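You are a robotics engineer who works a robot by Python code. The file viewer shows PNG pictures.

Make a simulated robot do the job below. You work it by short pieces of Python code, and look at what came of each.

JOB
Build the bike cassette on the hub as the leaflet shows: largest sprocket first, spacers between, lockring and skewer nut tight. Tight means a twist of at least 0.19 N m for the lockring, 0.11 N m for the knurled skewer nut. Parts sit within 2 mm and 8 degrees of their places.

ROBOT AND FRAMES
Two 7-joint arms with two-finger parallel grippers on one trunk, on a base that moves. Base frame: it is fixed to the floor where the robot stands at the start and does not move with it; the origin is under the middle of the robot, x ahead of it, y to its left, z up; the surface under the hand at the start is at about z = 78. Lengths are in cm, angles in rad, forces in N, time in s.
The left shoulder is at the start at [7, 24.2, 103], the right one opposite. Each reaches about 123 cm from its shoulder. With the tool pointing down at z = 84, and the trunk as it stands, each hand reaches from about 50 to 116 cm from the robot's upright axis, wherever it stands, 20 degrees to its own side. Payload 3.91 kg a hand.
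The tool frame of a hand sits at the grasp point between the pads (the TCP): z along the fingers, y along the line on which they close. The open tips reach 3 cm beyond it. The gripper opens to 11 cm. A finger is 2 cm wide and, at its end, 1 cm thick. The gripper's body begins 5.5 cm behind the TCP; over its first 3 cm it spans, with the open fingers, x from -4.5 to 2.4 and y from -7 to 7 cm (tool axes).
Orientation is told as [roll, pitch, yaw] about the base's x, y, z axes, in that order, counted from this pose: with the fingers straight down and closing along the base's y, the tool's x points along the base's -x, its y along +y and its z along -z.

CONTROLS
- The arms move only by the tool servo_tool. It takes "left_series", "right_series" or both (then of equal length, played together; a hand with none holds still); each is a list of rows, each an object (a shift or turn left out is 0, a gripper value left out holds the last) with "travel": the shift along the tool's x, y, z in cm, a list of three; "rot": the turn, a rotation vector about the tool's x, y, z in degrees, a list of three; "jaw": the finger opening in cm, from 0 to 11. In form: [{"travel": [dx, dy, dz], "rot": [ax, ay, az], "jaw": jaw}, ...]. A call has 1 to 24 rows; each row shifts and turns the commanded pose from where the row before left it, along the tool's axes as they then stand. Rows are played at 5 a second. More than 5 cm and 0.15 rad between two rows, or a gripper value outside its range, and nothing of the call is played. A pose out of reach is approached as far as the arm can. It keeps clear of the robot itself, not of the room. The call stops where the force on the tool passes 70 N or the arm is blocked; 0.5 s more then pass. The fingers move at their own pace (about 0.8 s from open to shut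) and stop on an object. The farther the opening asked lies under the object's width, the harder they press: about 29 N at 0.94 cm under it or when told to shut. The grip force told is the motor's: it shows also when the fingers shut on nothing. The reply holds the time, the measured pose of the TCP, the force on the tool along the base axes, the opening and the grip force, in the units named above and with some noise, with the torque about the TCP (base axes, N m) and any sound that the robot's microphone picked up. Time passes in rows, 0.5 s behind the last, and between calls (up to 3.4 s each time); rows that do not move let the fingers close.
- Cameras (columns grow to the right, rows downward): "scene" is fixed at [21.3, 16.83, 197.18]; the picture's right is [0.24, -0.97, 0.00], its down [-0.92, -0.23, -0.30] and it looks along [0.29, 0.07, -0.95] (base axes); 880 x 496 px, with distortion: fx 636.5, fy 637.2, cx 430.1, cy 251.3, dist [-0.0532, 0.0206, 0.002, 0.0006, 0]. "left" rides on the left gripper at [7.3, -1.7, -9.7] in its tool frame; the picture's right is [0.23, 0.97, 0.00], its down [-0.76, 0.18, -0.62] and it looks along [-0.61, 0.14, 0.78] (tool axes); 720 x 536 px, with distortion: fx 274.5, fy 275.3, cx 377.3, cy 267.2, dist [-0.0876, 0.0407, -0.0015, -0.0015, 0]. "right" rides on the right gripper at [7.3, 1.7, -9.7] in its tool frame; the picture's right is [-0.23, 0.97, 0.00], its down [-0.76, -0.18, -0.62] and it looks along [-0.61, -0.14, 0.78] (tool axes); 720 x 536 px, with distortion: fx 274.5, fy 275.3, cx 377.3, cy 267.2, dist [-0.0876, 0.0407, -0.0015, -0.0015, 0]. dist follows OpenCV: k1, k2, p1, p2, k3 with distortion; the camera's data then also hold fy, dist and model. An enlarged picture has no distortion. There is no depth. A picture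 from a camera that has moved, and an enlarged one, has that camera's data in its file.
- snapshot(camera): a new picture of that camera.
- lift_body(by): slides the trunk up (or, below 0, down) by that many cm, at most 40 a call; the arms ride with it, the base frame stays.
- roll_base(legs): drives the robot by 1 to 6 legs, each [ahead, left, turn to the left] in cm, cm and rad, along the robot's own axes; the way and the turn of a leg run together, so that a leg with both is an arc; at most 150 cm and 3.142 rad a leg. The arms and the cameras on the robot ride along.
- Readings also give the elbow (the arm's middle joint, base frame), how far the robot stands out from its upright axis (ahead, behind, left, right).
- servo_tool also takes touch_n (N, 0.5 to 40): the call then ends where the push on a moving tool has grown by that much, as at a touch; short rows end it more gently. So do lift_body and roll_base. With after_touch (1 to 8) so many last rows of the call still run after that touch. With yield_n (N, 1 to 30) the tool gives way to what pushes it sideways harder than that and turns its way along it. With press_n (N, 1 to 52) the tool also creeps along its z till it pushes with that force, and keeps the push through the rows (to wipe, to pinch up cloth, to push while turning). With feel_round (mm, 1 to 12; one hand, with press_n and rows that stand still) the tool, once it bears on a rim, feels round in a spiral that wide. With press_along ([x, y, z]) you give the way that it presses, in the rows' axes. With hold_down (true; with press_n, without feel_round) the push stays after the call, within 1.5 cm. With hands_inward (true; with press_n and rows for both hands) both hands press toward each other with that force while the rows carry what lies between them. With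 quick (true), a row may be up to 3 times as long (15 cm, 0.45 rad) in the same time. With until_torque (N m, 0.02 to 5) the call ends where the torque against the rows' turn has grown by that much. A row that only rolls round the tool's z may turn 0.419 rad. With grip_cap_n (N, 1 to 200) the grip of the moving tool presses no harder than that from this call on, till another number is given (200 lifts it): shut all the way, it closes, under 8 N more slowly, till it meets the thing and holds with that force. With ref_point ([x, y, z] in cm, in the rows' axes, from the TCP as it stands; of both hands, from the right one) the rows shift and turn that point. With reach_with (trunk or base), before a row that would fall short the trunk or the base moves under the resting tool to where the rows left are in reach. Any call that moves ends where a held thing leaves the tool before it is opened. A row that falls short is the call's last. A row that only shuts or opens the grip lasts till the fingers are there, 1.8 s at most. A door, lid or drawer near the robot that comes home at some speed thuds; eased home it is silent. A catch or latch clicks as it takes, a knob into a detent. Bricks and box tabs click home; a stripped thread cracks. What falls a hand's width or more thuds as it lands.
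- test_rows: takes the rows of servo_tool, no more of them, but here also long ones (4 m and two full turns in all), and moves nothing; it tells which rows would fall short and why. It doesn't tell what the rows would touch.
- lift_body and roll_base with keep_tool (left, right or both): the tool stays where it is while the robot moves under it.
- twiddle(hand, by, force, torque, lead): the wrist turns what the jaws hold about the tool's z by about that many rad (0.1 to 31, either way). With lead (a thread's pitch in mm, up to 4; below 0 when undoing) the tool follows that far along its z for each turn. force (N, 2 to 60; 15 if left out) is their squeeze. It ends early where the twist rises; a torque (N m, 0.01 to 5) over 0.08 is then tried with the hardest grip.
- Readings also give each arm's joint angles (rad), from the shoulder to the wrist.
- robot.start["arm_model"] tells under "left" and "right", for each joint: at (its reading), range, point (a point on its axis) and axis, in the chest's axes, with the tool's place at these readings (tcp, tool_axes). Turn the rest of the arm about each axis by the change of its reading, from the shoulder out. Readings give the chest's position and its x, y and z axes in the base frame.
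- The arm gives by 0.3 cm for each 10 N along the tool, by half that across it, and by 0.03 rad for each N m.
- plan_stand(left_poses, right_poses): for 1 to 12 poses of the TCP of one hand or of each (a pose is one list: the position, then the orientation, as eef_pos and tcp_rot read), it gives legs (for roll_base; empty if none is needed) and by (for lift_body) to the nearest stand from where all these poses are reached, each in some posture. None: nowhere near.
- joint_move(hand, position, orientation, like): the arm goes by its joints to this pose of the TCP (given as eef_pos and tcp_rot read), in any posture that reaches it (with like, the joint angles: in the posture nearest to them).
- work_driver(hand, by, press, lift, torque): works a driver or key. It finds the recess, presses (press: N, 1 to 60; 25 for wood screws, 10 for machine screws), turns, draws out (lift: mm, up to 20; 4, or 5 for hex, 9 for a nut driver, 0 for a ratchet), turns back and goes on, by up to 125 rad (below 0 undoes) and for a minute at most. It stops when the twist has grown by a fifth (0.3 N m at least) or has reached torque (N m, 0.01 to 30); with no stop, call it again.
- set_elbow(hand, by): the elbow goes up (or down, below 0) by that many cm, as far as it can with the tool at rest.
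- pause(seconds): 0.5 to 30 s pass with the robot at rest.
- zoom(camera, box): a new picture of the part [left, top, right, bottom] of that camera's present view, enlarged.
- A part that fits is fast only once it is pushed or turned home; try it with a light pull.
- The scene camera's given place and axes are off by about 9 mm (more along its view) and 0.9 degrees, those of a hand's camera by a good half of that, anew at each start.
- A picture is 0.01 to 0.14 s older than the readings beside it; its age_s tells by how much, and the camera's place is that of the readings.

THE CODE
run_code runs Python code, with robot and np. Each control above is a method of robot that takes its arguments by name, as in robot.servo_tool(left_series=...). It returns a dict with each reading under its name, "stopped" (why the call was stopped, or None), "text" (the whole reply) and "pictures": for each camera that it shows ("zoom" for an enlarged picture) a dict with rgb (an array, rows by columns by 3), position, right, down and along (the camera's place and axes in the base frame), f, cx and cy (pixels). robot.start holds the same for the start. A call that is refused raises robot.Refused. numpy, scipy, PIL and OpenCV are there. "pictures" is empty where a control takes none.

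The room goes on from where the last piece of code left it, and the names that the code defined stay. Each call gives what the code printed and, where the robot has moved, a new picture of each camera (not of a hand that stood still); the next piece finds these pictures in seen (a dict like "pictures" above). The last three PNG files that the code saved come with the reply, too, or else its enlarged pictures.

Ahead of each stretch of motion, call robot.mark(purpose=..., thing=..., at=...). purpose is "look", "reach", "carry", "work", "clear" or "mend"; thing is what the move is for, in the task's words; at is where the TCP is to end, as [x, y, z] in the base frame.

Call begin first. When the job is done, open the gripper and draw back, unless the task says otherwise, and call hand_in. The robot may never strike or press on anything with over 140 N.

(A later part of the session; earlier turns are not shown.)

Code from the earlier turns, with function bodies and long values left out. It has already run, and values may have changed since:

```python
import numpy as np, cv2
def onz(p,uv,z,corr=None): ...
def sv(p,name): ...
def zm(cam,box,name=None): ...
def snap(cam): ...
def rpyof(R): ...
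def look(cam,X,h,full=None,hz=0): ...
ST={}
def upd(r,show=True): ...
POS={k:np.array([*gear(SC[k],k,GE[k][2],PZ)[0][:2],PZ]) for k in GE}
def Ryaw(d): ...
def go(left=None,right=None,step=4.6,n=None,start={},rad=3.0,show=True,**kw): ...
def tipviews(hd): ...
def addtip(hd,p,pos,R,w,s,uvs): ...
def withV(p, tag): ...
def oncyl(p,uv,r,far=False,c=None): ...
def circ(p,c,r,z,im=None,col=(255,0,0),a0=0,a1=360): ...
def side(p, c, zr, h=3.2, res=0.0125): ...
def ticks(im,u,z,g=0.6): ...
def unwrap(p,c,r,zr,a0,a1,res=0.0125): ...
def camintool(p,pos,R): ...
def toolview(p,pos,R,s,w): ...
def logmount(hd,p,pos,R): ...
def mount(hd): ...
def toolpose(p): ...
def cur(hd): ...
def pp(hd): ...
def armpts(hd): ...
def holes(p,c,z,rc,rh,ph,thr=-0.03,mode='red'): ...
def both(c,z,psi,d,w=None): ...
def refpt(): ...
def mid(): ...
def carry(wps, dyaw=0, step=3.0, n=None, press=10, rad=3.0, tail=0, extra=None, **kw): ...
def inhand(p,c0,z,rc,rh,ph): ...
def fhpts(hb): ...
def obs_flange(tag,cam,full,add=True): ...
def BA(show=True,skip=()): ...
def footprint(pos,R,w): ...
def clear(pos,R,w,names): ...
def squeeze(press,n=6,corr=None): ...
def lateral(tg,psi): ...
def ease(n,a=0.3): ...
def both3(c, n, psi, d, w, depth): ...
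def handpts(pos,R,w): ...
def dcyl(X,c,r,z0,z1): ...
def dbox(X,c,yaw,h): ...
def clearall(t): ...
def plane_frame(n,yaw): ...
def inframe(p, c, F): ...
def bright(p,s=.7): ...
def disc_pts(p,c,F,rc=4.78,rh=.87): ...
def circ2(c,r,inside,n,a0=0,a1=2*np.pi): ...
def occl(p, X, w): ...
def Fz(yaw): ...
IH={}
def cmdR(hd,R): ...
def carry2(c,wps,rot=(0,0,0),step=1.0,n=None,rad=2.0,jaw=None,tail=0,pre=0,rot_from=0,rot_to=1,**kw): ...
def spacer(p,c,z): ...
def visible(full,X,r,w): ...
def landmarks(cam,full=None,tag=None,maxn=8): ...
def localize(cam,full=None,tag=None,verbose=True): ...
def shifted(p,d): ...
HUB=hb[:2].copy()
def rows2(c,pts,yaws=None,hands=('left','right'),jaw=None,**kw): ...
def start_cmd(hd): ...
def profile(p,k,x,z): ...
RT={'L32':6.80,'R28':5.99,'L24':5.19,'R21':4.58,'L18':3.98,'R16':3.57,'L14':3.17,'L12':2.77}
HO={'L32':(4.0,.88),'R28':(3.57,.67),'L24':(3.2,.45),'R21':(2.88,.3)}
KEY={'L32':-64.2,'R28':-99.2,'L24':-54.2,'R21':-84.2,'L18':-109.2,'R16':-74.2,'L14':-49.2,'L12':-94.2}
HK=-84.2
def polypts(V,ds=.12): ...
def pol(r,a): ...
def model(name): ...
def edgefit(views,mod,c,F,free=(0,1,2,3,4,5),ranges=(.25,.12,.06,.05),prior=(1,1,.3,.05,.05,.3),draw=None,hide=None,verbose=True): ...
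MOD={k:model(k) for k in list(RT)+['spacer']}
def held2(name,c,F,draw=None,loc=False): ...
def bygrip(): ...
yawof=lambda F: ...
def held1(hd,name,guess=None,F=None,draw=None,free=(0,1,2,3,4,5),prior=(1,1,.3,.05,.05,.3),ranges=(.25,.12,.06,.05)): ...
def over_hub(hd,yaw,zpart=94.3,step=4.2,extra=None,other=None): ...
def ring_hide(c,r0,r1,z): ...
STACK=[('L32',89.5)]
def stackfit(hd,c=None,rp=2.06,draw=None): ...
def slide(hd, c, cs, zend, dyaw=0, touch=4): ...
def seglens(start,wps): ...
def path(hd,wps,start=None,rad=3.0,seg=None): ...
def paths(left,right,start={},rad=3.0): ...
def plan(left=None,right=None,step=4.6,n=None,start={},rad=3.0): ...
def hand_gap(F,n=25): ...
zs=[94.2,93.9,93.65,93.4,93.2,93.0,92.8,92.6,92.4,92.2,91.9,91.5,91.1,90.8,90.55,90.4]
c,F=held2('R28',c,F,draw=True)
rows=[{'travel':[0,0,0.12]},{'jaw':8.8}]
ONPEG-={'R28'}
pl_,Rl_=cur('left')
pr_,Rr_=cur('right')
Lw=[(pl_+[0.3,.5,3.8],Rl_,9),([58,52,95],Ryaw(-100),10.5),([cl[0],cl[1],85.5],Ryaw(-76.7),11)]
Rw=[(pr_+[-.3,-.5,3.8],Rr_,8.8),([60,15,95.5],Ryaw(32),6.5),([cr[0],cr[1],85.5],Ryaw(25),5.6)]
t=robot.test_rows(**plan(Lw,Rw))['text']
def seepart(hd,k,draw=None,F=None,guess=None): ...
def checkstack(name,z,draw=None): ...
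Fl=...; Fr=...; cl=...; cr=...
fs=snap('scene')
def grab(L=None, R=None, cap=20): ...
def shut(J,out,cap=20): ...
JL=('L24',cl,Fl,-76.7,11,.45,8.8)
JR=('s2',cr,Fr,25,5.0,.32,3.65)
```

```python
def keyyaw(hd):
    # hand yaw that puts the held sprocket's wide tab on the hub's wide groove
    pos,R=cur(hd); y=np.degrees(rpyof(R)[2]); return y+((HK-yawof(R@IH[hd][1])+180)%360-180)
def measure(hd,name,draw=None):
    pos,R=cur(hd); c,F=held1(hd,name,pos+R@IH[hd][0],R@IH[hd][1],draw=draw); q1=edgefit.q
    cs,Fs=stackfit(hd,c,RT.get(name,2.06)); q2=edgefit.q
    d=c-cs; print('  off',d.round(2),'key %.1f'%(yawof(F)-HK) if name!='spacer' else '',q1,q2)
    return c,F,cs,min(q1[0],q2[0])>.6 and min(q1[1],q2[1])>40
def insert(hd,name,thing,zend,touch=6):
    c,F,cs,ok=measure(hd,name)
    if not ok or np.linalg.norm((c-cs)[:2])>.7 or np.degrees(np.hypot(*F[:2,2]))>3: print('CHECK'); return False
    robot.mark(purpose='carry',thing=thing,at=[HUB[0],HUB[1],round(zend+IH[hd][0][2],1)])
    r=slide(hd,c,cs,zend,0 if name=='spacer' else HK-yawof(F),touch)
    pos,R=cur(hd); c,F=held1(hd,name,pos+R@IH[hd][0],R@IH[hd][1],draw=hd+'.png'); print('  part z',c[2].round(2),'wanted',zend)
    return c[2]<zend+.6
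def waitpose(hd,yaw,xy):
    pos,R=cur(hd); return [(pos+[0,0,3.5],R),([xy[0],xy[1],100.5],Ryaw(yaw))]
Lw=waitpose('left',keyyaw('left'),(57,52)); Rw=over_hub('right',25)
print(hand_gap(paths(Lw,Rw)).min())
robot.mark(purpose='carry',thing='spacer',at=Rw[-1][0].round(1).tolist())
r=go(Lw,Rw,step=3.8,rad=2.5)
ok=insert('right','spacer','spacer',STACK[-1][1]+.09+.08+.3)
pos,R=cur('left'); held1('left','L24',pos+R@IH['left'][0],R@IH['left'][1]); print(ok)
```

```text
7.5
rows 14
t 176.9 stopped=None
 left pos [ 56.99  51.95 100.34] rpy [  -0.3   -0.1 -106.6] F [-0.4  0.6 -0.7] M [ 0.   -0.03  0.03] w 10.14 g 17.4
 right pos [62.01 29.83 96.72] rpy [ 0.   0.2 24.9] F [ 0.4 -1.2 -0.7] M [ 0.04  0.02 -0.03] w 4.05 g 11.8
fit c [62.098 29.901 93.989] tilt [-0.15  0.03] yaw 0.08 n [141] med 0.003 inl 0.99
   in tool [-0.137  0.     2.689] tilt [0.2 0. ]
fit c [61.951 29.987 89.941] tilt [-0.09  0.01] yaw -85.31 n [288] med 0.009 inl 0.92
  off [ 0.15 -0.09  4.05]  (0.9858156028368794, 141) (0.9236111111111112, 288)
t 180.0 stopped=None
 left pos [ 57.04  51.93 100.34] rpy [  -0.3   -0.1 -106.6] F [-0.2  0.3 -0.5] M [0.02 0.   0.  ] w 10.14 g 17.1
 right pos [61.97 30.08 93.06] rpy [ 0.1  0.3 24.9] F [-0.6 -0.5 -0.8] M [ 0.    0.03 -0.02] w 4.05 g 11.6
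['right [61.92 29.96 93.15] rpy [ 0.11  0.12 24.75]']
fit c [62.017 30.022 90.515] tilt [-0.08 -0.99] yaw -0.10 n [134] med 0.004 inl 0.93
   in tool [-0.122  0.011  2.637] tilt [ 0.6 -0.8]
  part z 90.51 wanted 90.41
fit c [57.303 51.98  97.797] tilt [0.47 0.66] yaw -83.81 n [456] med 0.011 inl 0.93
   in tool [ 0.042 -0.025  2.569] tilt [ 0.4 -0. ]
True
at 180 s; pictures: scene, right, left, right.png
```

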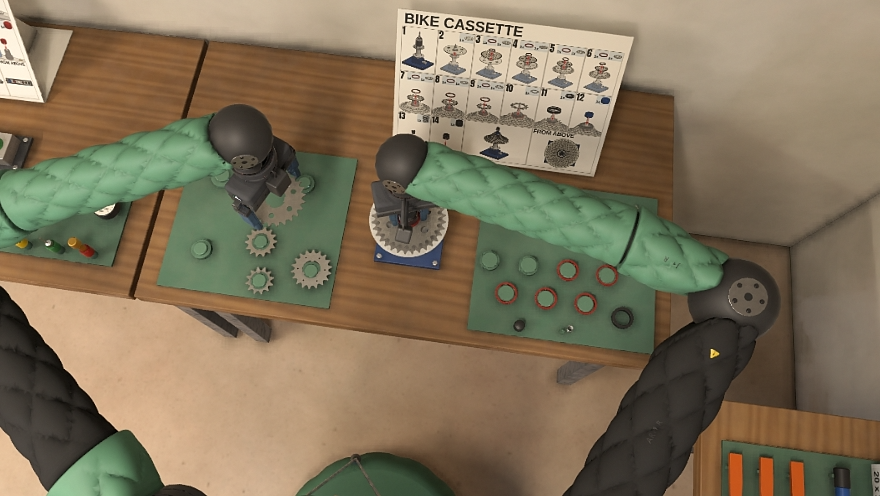

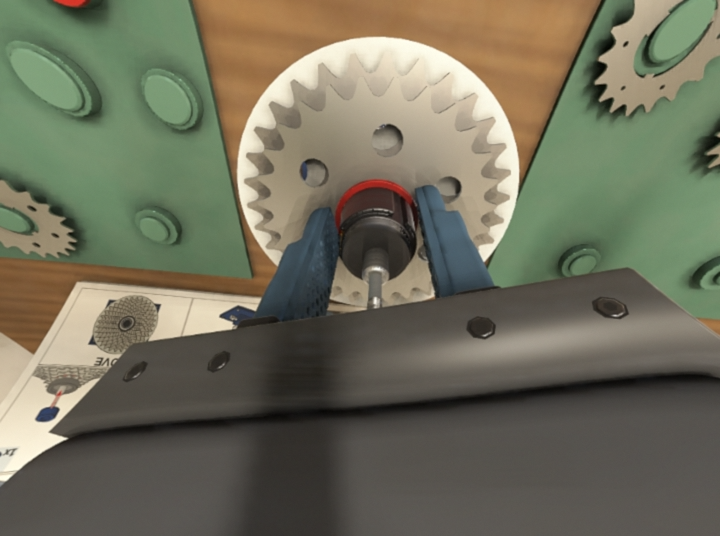

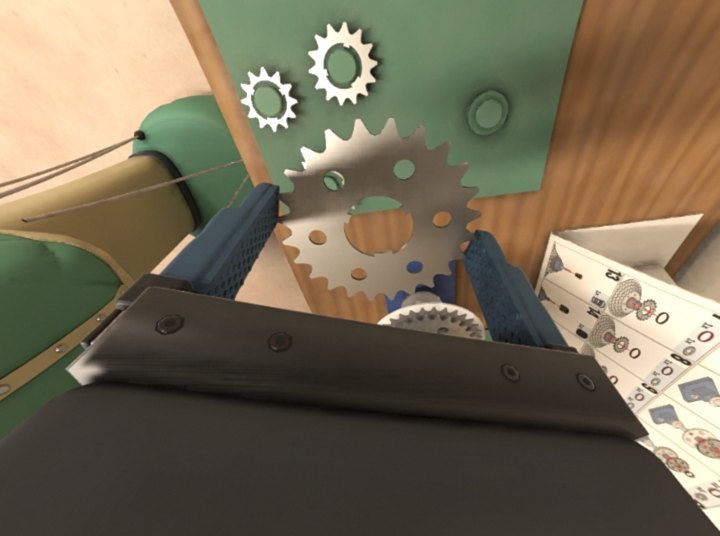

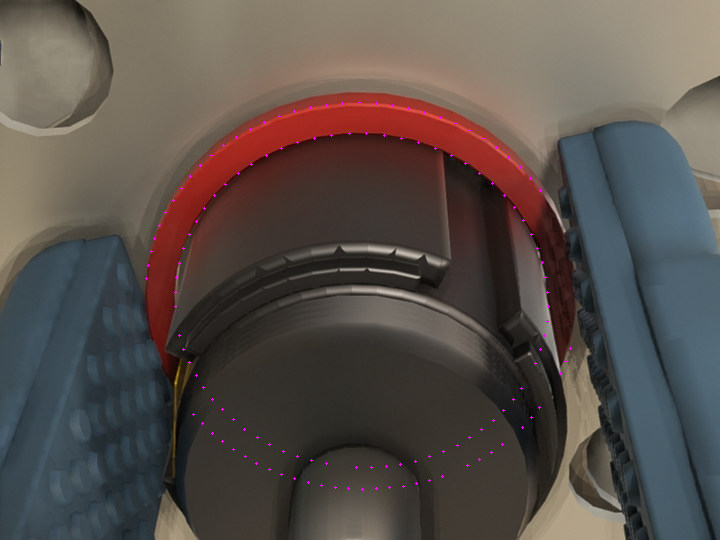

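```python
def release(hd,w,thing):
    pos,_=cur(hd); robot.mark(purpose='clear',thing=thing,at=[round(pos[0],1),round(pos[1],1),101.6])
    return upd(robot.servo_tool(**{hd+'_series':[{'jaw':w}]}),False)
def leave(hd,tgt,yaw,w,w0):
    pos,R=cur(hd); u=np.array(tgt[:2])-HUB; D=np.linalg.norm(u); u/=D
    return [([pos[0],pos[1],101.6],R,w0),(np.r_[HUB+u*min(D,max(17,D-8)),98.5],Ryaw(yaw),w),([tgt[0],tgt[1],85.5],Ryaw(yaw),w)]
def arrive(hd,yaw,zpart=94.3):
    pos,R=cur(hd); Rt=Ryaw(yaw); off=Rt@IH[hd][0]; T=lambda z:np.array([HUB[0],HUB[1],z])-off
    return [(pos+(T(99.0)-pos)*[.12,.12,1],Rt),(T(99.0),Rt),(T(zpart),Rt)]
def stackclear(F,hd,w):
    f,L,_=F[hd]; return round(min(dcyl(handpts(*f(u)[:2],w),HUB,7.25,89.2,89.7) for u in np.linspace(0,L,30)),1)
release('right',5.6,'spacer')
Rw=leave('right',POS['s5'],25,5.6,5.6); Lw=arrive('left',keyyaw('left'))
F_=paths(Lw,Rw,rad=2.5); print(hand_gap(F_).min(),stackclear(F_,'right',5.6))
robot.mark(purpose='carry',thing='third sprocket',at=Lw[-1][0].round(1).tolist())
r=go(Lw,Rw,step=3.8,rad=2.5)
ok=insert('left','L24','third sprocket',STACK[-1][1]+.09+.1+(3-IH['left'][0][2])); print(ok)
```

```text
4.3 0.5
rows 16
t 184.8 stopped=None
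 left pos [61.79 29.95 96.68] rpy [   0.3    0.2 -107.1] F [-0.4  0.5 -1.3] M [0.   0.02 0.01] w 10.14 g 17.1
 right pos [55.1   9.58 85.56] rpy [ 0.1  0.2 24.9] F [-0.4  0.2  0.2] M [-0.03 -0.02  0.01] w 5.66 g 0.1
fit c [61.826 29.897 94.184] tilt [-0.16  0.42] yaw -84.26 n [447] med 0.010 inl 0.91
   in tool [ 0.036 -0.02   2.576] tilt [0.4 0. ]
fit c [62.024 29.963 89.914] tilt [-0.02 -0.  ] yaw -85.18 n [80] med 0.004 inl 1.00
  off [-0.2  -0.07  4.27] key -0.1 (0.9105145413870246, 447) (1.0, 80)
t 188.1 stopped=None
 left pos [62.01 29.88 93.21] rpy [   0.3    0.3 -107.1] F [ 1.   0.6 -0.5] M [-0.03 -0.01  0.  ] w 10.14 g 17.2
 right pos [55.08  9.59 85.51] rpy [ 0.1  0.2 24.9] F [-0.2 -0.3 -0.4] M [ 0.01  0.   -0.02] w 5.66 g 0.0
['left [62.09 29.88 93.17] rpy [   0.37    0.14 -107.03]']
fit c [62.099 29.922 90.597] tilt [-0.99 -1.76] yaw -84.24 n [422] med 0.012 inl 0.86
   in tool [ 0.04  -0.024  2.576] tilt [-1.8 -0.1]
  part z 90.6 wanted 90.56078069508855
True
at 188 s; pictures: scene, right, left, left.png
```

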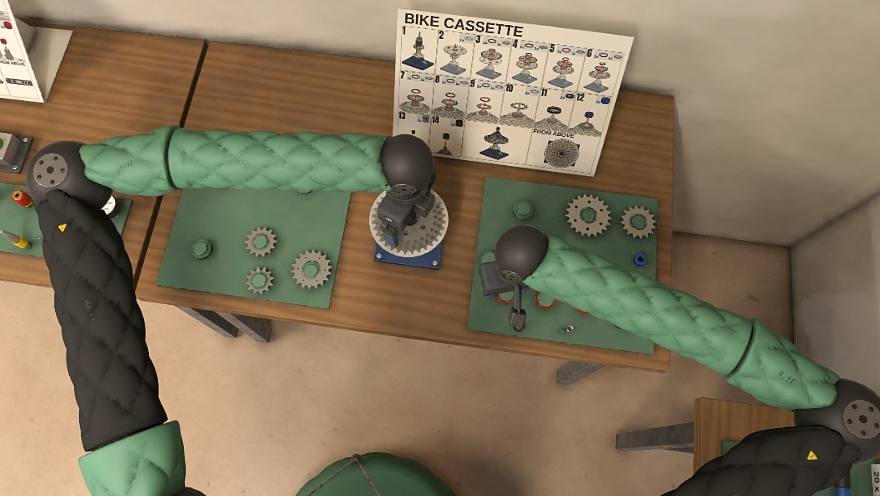

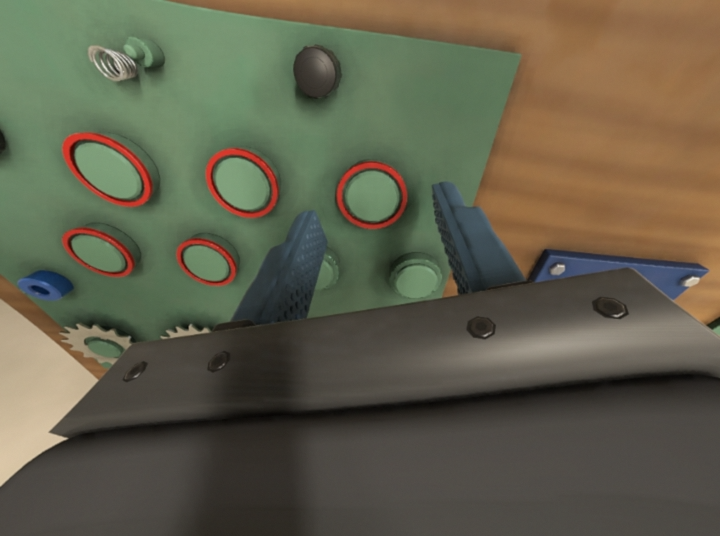

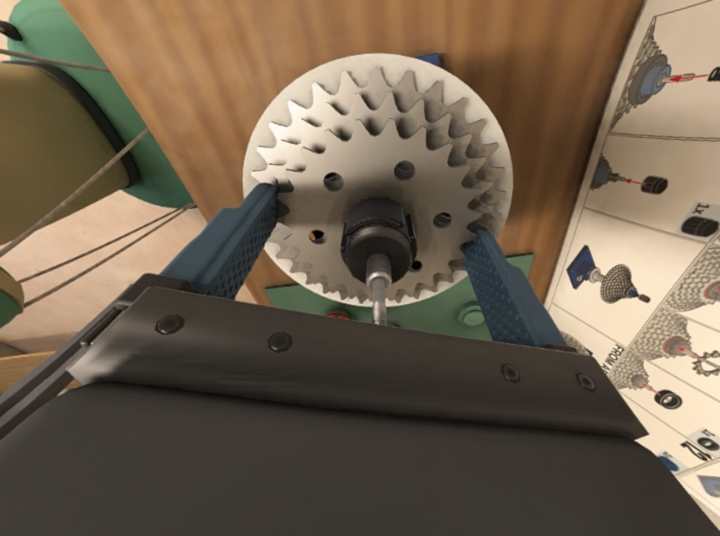

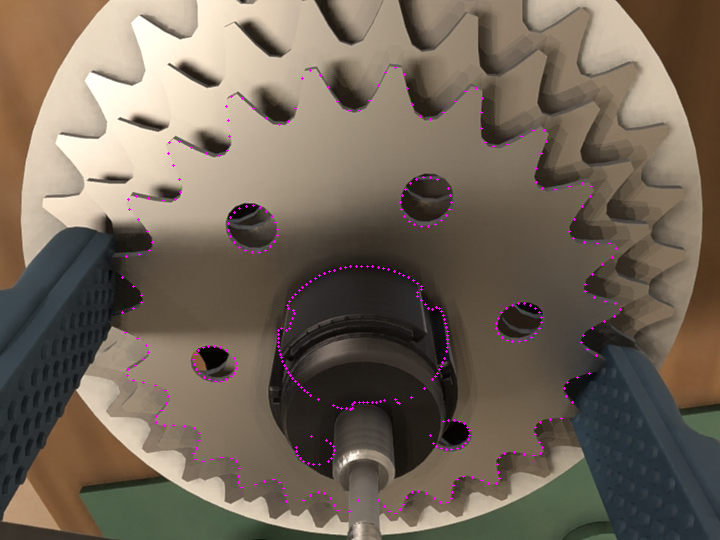

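```python
fr=snap('right'); SPR1=zm('right',[75,25,175,100]); NUT1=zm('right',[280,35,360,105]); CAP1=zm('right',[10,260,85,310]); E1=localize('right',fr)
sv(np.hstack([SPR1['rgb'],NUT1['rgb']]),'a.png')
release('left',11,'third sprocket'); STACK.append(('L24',90.37))
cr,Fr=seepart('right','s5')
robot.mark(purpose='reach',thing='spacer',at=(cr+[0,0,2.7]).round(1).tolist())
G=grab(R=('s5',cr,Fr,25,5.0,.3,3.65))
if G:
    Lw=leave('left',POS['L18'],-109.2,9.2,11); Rw=over_hub('right',25)
    F_=paths(Lw,Rw,rad=2.5); g=hand_gap(F_).min(); print(g,stackclear(F_,'right',4.1),stackclear(F_,'left',11))
    if g>3:
        robot.mark(purpose='carry',thing='spacer',at=Rw[-1][0].round(1).tolist())
        r=go(Lw,Rw,step=3.8,rad=2.5)
        ok=insert('right','spacer','spacer',STACK[-1][1]+.09+.06+.3); print(ok)
```

```text
right view error [0.023 0.021 0.118] ['s5', 's6'] res [0.01 0.01]
fit c [55.326  9.406 79.688] tilt [0. 0.] yaw 0.00 n [162] med 0.004 inl 1.00
   in tool [-0.183 -0.327  5.748] tilt [0.1 0.2]
fit c [55.385  9.393 79.69 ] tilt [0. 0.] yaw 0.00 n [162] med 0.004 inl 1.00
   in tool [0.069 0.054 2.724] tilt [-0.2 -0.4]
t 190.8 stopped=None
 left pos [62.08 29.81 93.21] rpy [   0.2    0.3 -107.1] F [ 0.4 -0.1  0.4] M [ 0.04 -0.04  0.  ] w 11.01 g 0.0
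 right pos [55.42  9.41 82.5 ] rpy [-0.2 -0.1 25. ] F [-0.4  0.   1. ] M [ 0.01 -0.03  0.04] w 4.04 g 11.8
fit c [55.391  9.355 79.666] tilt [-0.27 -0.34] yaw -0.00 n [140] med 0.004 inl 1.00
   in tool [ 0.032 -0.002  2.793] tilt [ 0.2 -0.5]
4.7 4.1 0.4
rows 15
t 194.9 stopped=None
 left pos [50.96 47.04 85.49] rpy [   0.     0.3 -109.1] F [ 0.5  0.6 -0.6] M [0.01 0.01 0.01] w 9.20 g 0.1
 right pos [62.02 30.02 96.93] rpy [-0.1 -0.1 25.4] F [ 0.1 -0.1 -1.1] M [ 0.   -0.02  0.  ] w 4.04 g 11.7
fit c [62.143 29.864 94.167] tilt [-0.07 -0.19] yaw 0.53 n [140] med 0.003 inl 0.99
   in tool [0.032 0.    2.799] tilt [ 0.1 -0.3]
fit c [62.201 29.876 90.344] tilt [-0.03 -0.02] yaw -84.46 n [203] med 0.008 inl 0.90
  off [-0.06 -0.01  3.82]  (0.9928571428571429, 140) (0.9014778325123153, 203)
t 197.8 stopped=None
 left pos [50.97 47.07 85.47] rpy [   0.     0.3 -109.1] F [-0.5 -0.3 -0.1] M [-0.02  0.04  0.03] w 9.20 g 0.0
 right pos [62.06 30.08 93.54] rpy [-0.2  0.2 25.5] F [-1.5  0.1  1. ] M [ 0.01  0.04 -0.02] w 4.04 g 11.8
['right [62.23 30.04 93.72] rpy [-0.27 -0.04 25.44]']
fit c [62.199 30.012 90.955] tilt [0.08 0.39] yaw 0.64 n [135] med 0.004 inl 0.89
   in tool [0.044 0.001 2.769] tilt [-0.3  0. ]
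  part z 90.96 wanted 90.82000000000001
True
at 198 s; pictures: scene, right, left, a.png, right.png
```

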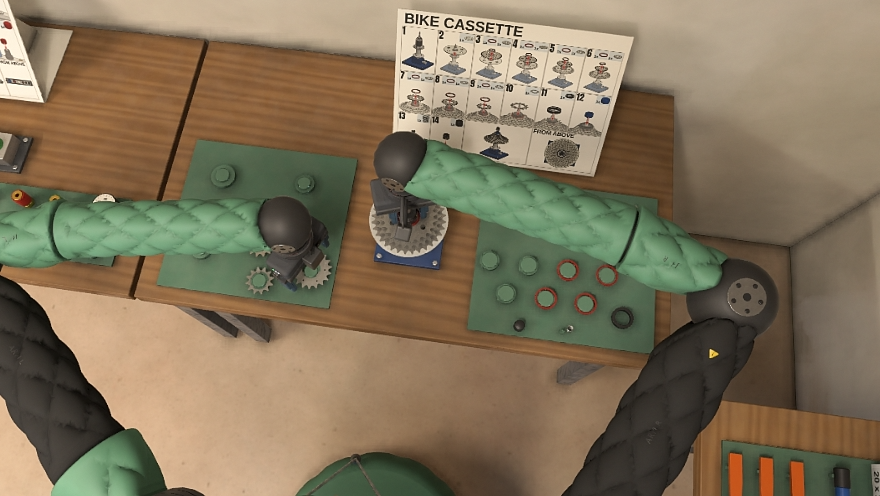

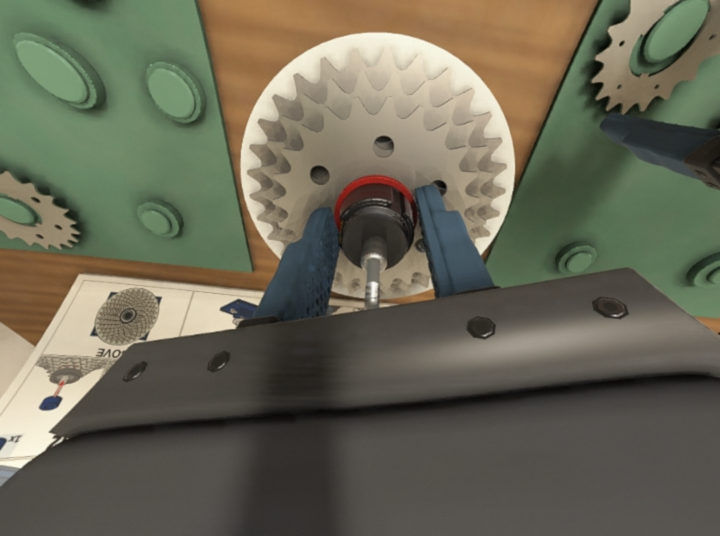

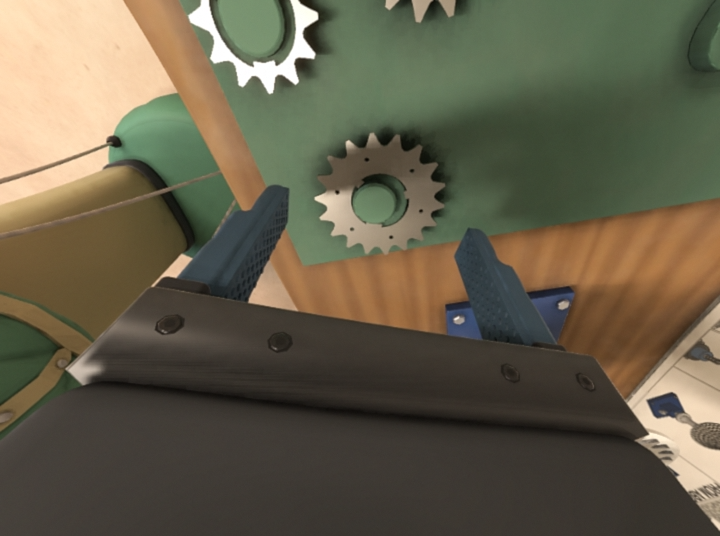

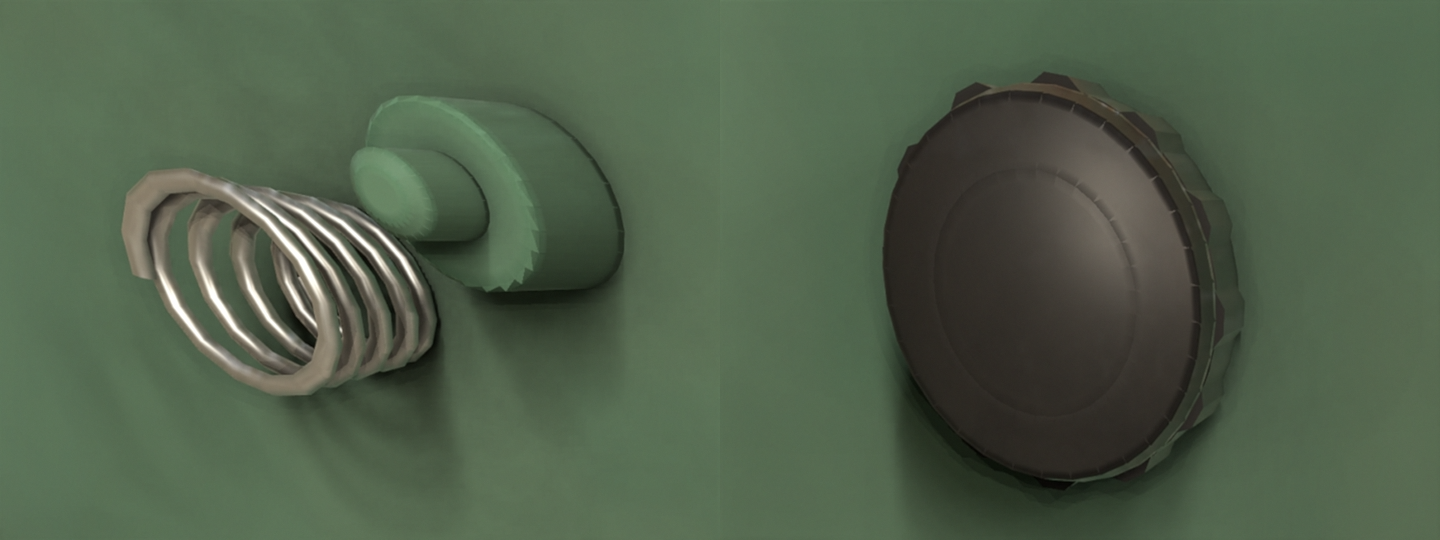

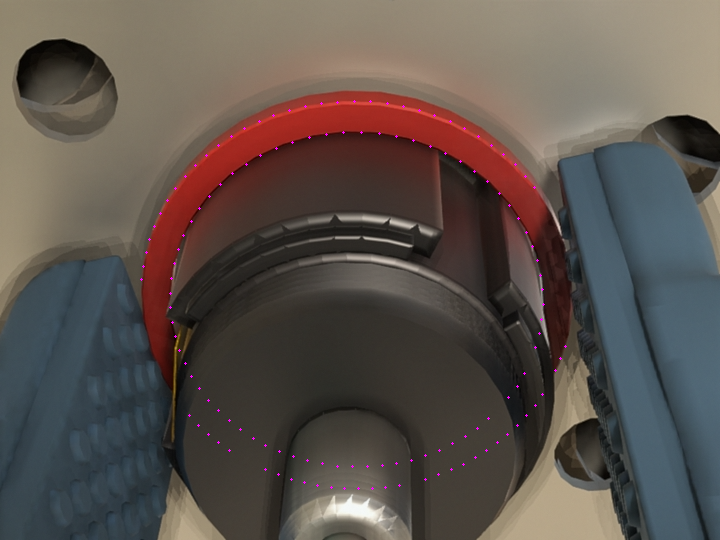

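```python
release('right',5.6,'spacer')
Rw=leave('right',POS['R21'],44.4,10.2,5.6)
robot.mark(purpose='reach',thing='fourth sprocket',at=Rw[-1][0])
r=go(right=Rw,step=4.2,rad=2.5)
checkstack('spacer',STACK[-1][1]+.215,'a.png')
cr,Fr=seepart('right','R21')
G=grab(R=('R21',cr,Fr,44.4,10.2,.42,7.8))
```

```text
rows 17
t 202.3 stopped=None
 left pos [51.06 46.89 85.45] rpy [   0.     0.4 -109. ] F [-0.1 -0.1  1.3] M [ 0.    0.   -0.01] w 9.20 g 0.0
 right pos [74.59 -3.36 85.29] rpy [ 0.2  0.1 44. ] F [-0.6 -0.3 -0.5] M [-0.01  0.01  0.  ] w 10.22 g 0.1
fit c [62.025 29.986 90.796] tilt [0.15 0.07] yaw -84.20 n [57] med 0.003 inl 1.00
fit c [75.058 -3.27  79.762] tilt [0. 0.] yaw -84.21 n [414] med 0.010 inl 0.86
   in tool [-0.163 -0.278  5.616] tilt [-0.2  0.1]
fit c [75.043 -3.355 79.749] tilt [0. 0.] yaw -84.21 n [411] med 0.008 inl 0.87
   in tool [0.036 0.012 2.598] tilt [-0.1  0.3]
t 205.5 stopped=None
 left pos [51.06 46.9  85.46] rpy [   0.     0.4 -109. ] F [-0.8  0.  -0.5] M [-0.01  0.01  0.01] w 9.20 g 0.0
 right pos [75.09 -3.32 82.15] rpy [ 0.3  0.1 44.6] F [ 0.   0.1 -0.6] M [ 0.02  0.03 -0.01] w 8.85 g 18.8
fit c [75.126 -3.255 79.666] tilt [-0.16  0.11] yaw -84.33 n [400] med 0.008 inl 0.87
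   in tool [ 0.013 -0.001  2.529] tilt [-0.   0.6]
at 206 s; pictures: scene, right, a.png, right.png
```

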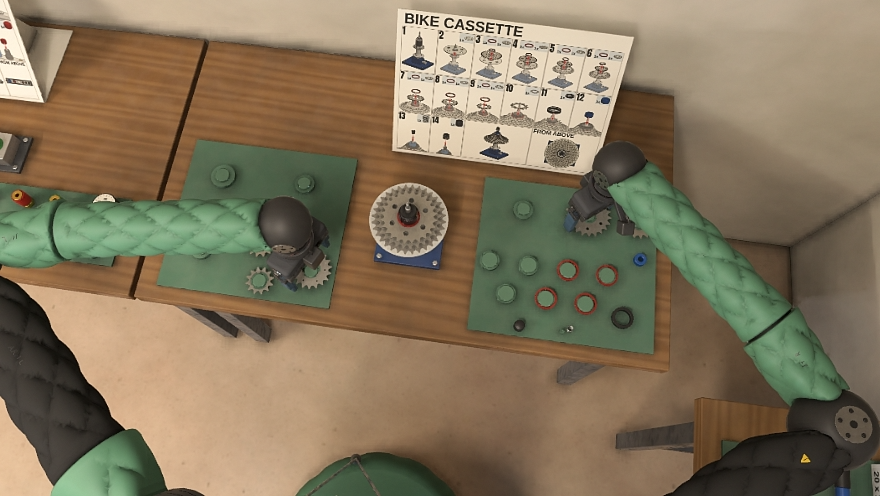

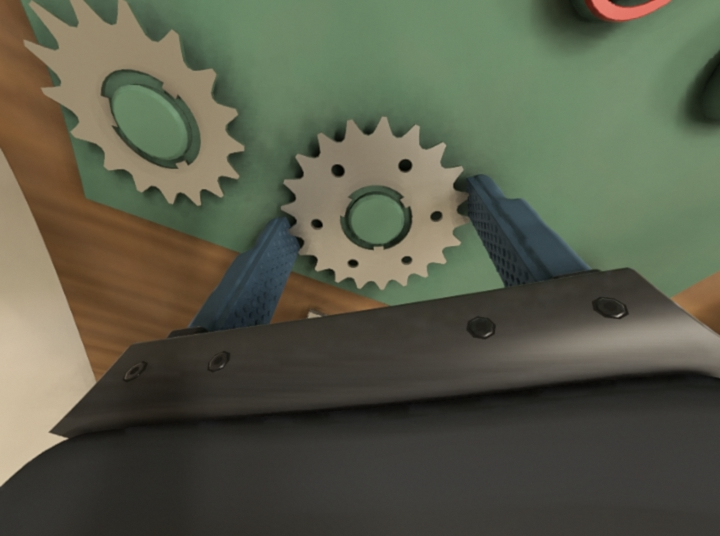

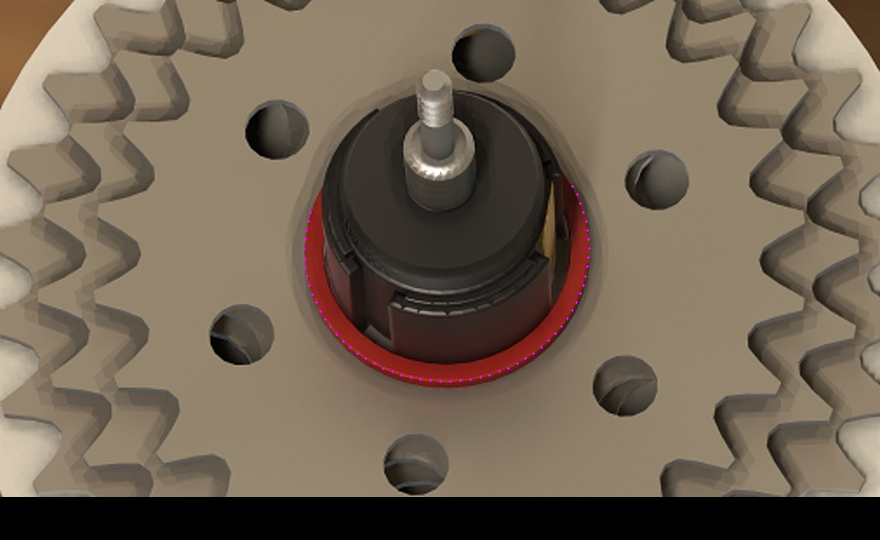

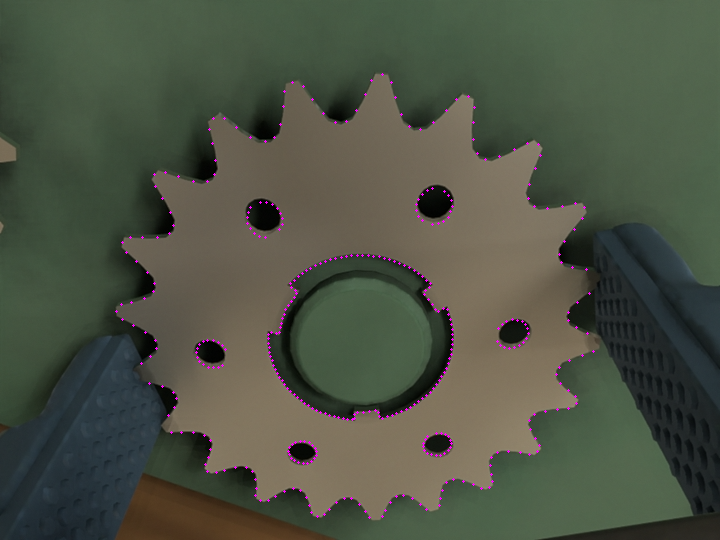

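```python
def static(hd):
    p,R=cur(hd); return (lambda u:(p,R,None),1.,(p,R))
Rw=over_hub('right',keyyaw('right'),extra=4.6)
F_=paths(None,Rw,rad=2.5); F_['left']=static('left'); g=hand_gap(F_).min(); print(g,stackclear(F_,'right',8.9))
if g>3:
    robot.mark(purpose='carry',thing='fourth sprocket',at=Rw[-1][0].round(1).tolist())
    r=go(right=Rw,step=3.8,rad=2.5)
    ok=insert('right','R21','fourth sprocket',STACK[-1][1]+.09+.08+(3-IH['right'][0][2])); print(ok)
```

```text
5.3 4.1
rows 18
t 210.1 stopped=None
 left pos [50.91 47.03 85.52] rpy [   0.1    0.3 -109.1] F [ 0.2 -0.4 -0.1] M [ 0.   -0.02  0.05] w 9.20 g 0.0
 right pos [61.94 30.07 96.77] rpy [-0.2  0.3 44.7] F [ 0.6  0.4 -1. ] M [0.01 0.03 0.01] w 8.85 g 18.3
fit c [61.919 29.856 94.118] tilt [-0.21  0.58] yaw -84.19 n [400] med 0.014 inl 0.86
   in tool [ 0.007 -0.004  2.527] tilt [-0.   0.5]
fit c [62.102 29.915 90.322] tilt [ 0.   -0.01] yaw -84.42 n [44] med 0.007 inl 1.00
  off [-0.18 -0.06  3.8 ] key 0.0 (0.86, 400) (1.0, 44)
t 212.9 stopped=None
 left pos [50.91 47.04 85.53] rpy [   0.1    0.3 -109.1] F [ 0.2 -1.2 -0.2] M [ 0.01 -0.02 -0.01] w 9.20 g 0.0
 right pos [62.02 29.94 93.58] rpy [-0.1  0.3 44.7] F [-0.6  1.1  1. ] M [0.01 0.01 0.02] w 8.81 g 18.6
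['right [62.13 29.96 93.58] rpy [ 0.05  0.25 44.64]']
fit c [62.127 29.95  91.024] tilt [-4.11 -4.37] yaw -83.65 n [365] med 0.009 inl 0.85
   in tool [-0.004 -0.003  2.553] tilt [ 6.2 -0.2]
  part z 91.02 wanted 91.01083118990539
True
at 213 s; pictures: scene, right, right.png
```

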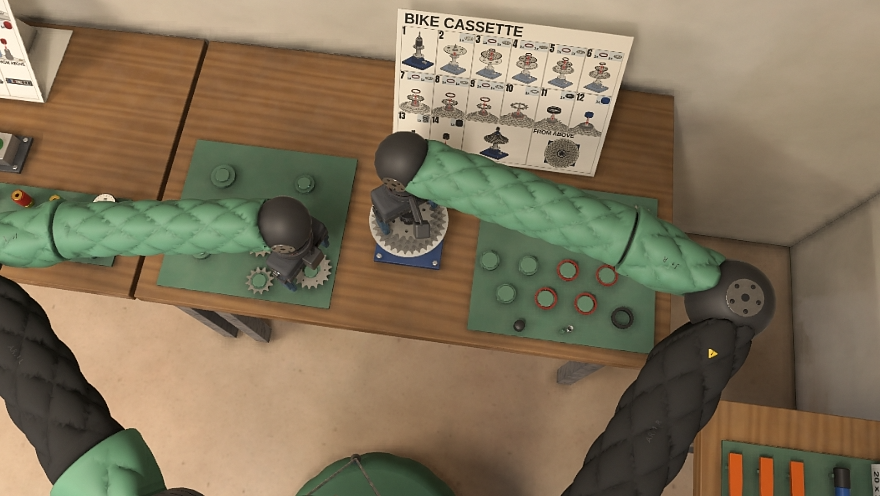

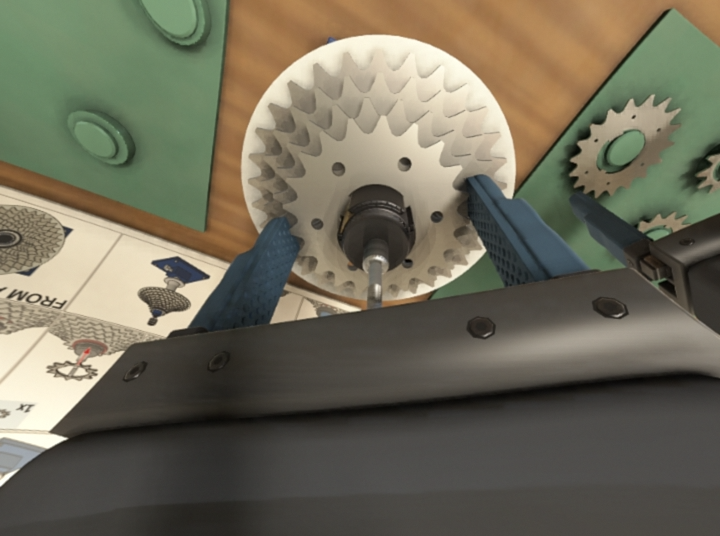

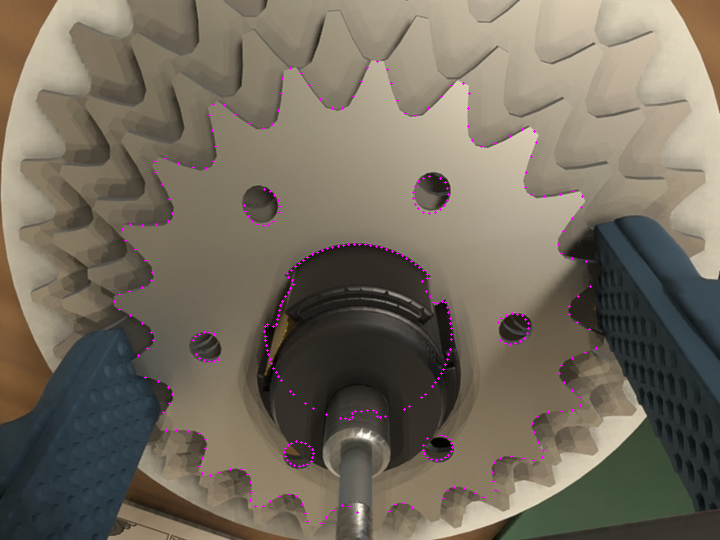

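```python
release('right',10.2,'fourth sprocket'); STACK.append(('R21',90.80))
c,F=held1('right','R21',np.r_[HUB,90.85],Fz(HK),draw='a.png')
if np.degrees(np.hypot(*F[:2,2]))<1.5:
    Rw=leave('right',POS['s6'],25,5.6,10.2)
    robot.mark(purpose='reach',thing='spacer',at=Rw[-1][0])
    r=go(right=Rw,step=4.2,rad=2.5)
    checkstack('R21',STACK[-1][1],'b.png')
    cr,Fr=seepart('right','s6'); cl,Fl=held1('left','L18',POS['L18']-[0,0,.08],Fz(KEY['L18']),draw='c.png')
```

```text
fit c [62.078 30.098 90.813] tilt [-0.13  0.1 ] yaw -83.63 n [377] med 0.010 inl 0.86
   in tool [0.079 0.016 2.663] tilt [0.4 0.2]
rows 15
t 218.5 stopped=None
 left pos [50.99 46.91 85.57] rpy [   0.     0.3 -109.1] F [ 0.5 -0.1  0.4] M [-0.01 -0.01  0.03] w 9.20 g 0.1
 right pos [56.16  1.72 85.64] rpy [-0.1  0.  25.1] F [ 0.7  0.3 -0.4] M [ 0.03  0.01 -0.01] w 5.66 g 0.2
fit c [62.036 29.985 90.988] tilt [0.49 0.33] yaw -83.60 n [318] med 0.013 inl 0.82
fit c [56.226  1.894 79.752] tilt [0. 0.] yaw 0.00 n [162] med 0.004 inl 1.00
   in tool [0.083 0.128 5.969] tilt [-0.2 -0.1]
fit c [51.058 46.987 79.625] tilt [-0.09  0.04] yaw -109.18 n [281] med 0.008 inl 0.99
   in tool [0.046 0.072 5.968] tilt [ 0.2 -0. ]
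at 218 s; pictures: scene, right, a.png, b.png, c.png
```

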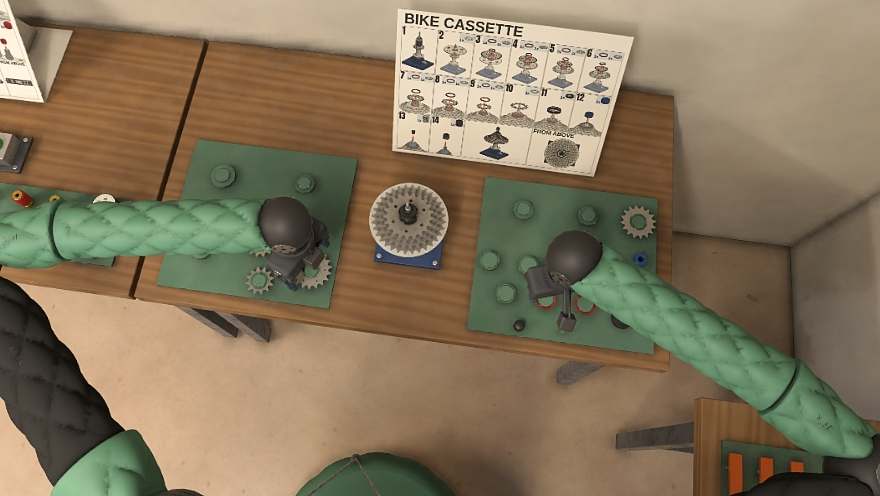

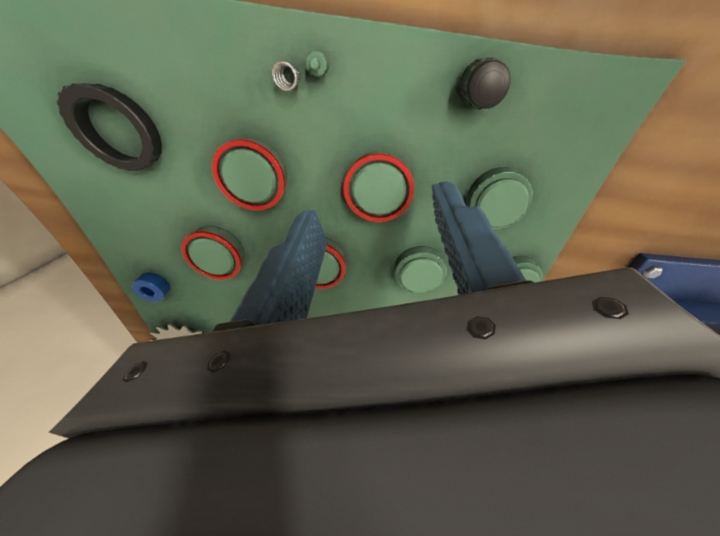

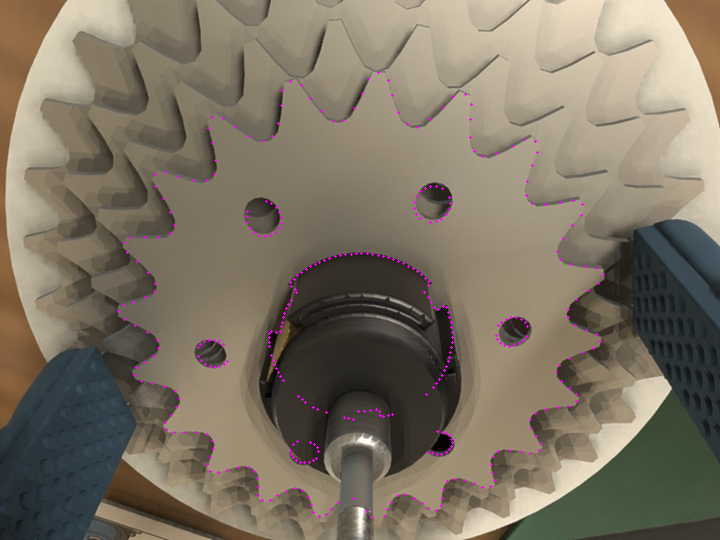

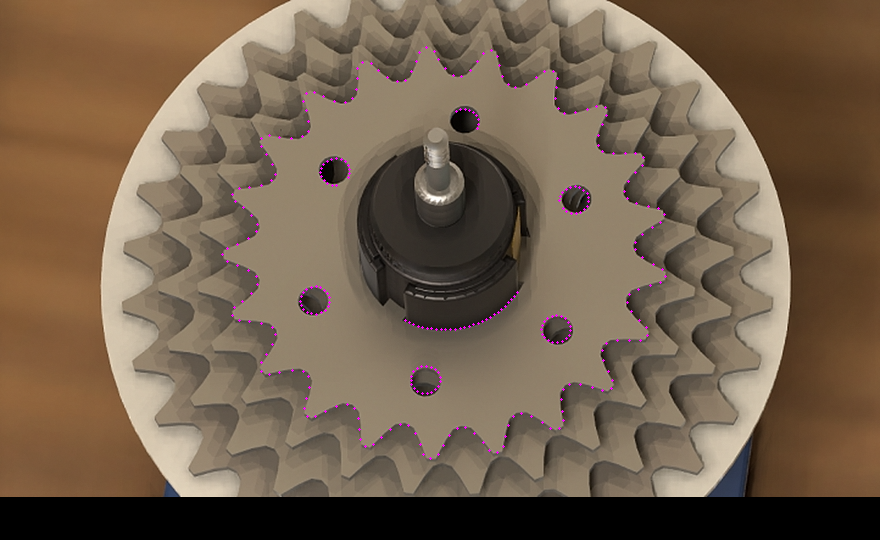

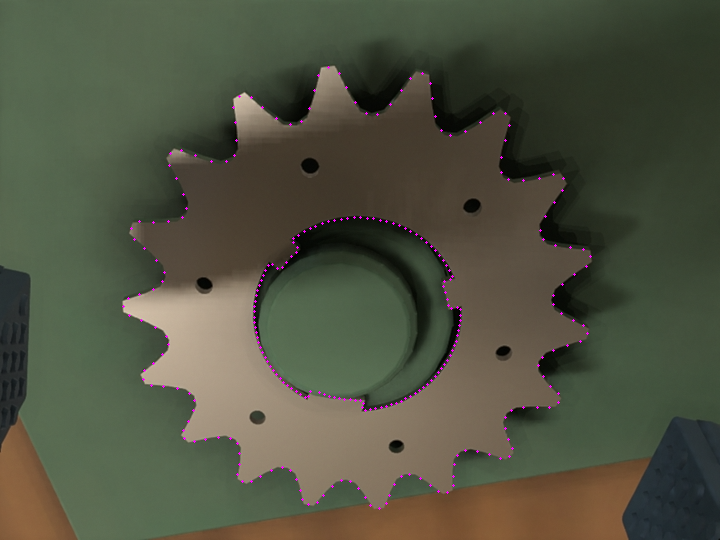

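```python
fr=snap('right'); E2=localize('right',fr)
SPR2=zm('right',[260,42,340,102]); NUT2=zm('right',[450,50,520,118]); CAP2=zm('right',[122,265,178,310]); LOCK2=zm('right',[50,75,170,178])
sv(np.vstack([np.hstack([SPR2['rgb'],NUT2['rgb']]),np.hstack([CAP2['rgb'],LOCK2['rgb']])]),'a.png')
robot.mark(purpose='reach',thing='spacer and fifth sprocket',at=(cr+[0,0,2.7]).round(1).tolist())
G=grab(('L18',cl,Fl,-109.2,9.0,.42,6.6),('s6',cr,Fr,25,5.0,.32,3.65))
if G:
    Lw=waitpose('left',keyyaw('left'),(55,50)); Rw=over_hub('right',25)
    F_=paths(Lw,Rw,rad=2.5); g=hand_gap(F_).min(); print(g,stackclear(F_,'right',4.1),stackclear(F_,'left',8))
    if g>3:
        robot.mark(purpose='carry',thing='spacer',at=Rw[-1][0].round(1).tolist())
        r=go(Lw,Rw,step=3.8,rad=2.5)
        ok=insert('right','spacer','spacer',STACK[-1][1]+.09+.04+.3); print(ok)
```

```text
right view error [-0.098 -0.015  0.011] ['s6', 's7'] res [0.01 0.01]
fit c [51.105 46.999 79.694] tilt [-0.09  0.04] yaw -109.18 n [281] med 0.008 inl 0.98
   in tool [-0.118 -0.075  2.536] tilt [-0.3 -0.3]
fit c [56.244  1.844 79.807] tilt [0. 0.] yaw 0.00 n [162] med 0.004 inl 1.00
   in tool [-0.192  0.051  2.593] tilt [-0.1 -0.1]
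t 222.2 stopped=None
 left pos [51.14 47.21 81.98] rpy [  -0.1   -0.2 -109.5] F [-0.6  0.5 -0.2] M [ 0.   -0.03  0.01] w 7.67 g 17.0
 right pos [56.06  1.76 82.35] rpy [ 0.   0.1 25.1] F [-0.4  1.5 -0.1] M [0.   0.   0.01] w 4.01 g 12.0
fit c [51.041 46.934 79.725] tilt [-0.21  0.23] yaw -109.20 n [270] med 0.008 inl 1.00
   in tool [-0.178 -0.022  2.475] tilt [-0.3 -0.3]
fit c [56.254  1.967 79.649] tilt [-0.31 -0.34] yaw -0.00 n [140] med 0.004 inl 1.00
   in tool [-0.219 -0.002  2.671] tilt [ 0.3 -0.1]
7.7 4.3 4.8
rows 16
t 226.6 stopped=None
 left pos [ 54.98  49.78 100.41] rpy [  0.1   0.2 -84.6] F [ 0.6  1.2 -0.5] M [-0.01 -0.03 -0.02] w 7.67 g 17.3
 right pos [61.69 29.86 96.75] rpy [-0.2  0.1 25.1] F [-0.4  0.4  0.2] M [0.03 0.01 0.01] w 4.01 g 12.3
fit c [61.982 29.942 94.26 ] tilt [-0.31  0.07] yaw 0.09 n [138] med 0.004 inl 0.99
   in tool [-0.219  0.     2.674] tilt [0.2 0. ]
fit c [62.128 29.993 90.985] tilt [-0.06  0.05] yaw -83.51 n [146] med 0.007 inl 0.90
  off [-0.15 -0.05  3.28]  (0.9855072463768116, 138) (0.9041095890410958, 146)
t 229.3 stopped=None
 left pos [ 54.97  49.79 100.41] rpy [  0.1   0.2 -84.6] F [ 0.9  0.5 -0.3] M [ 0.04  0.   -0.01] w 7.67 g 17.1
 right pos [61.85 29.94 93.96] rpy [-0.2  0.1 25.1] F [-0.2  0.4  0.6] M [ 0.03  0.03 -0.01] w 4.01 g 11.7
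['right [61.83 29.89 94.03] rpy [-0.03 -0.03 24.97]']
fit c [62.004 29.983 91.483] tilt [-1.15 -1.73] yaw -0.05 n [133] med 0.005 inl 0.90
   in tool [-0.193  0.018  2.552] tilt [ 1.7 -1.1]
  part z 91.48 wanted 91.23
True
at 229 s; pictures: scene, right, left, a.png, left.png, right.png
```

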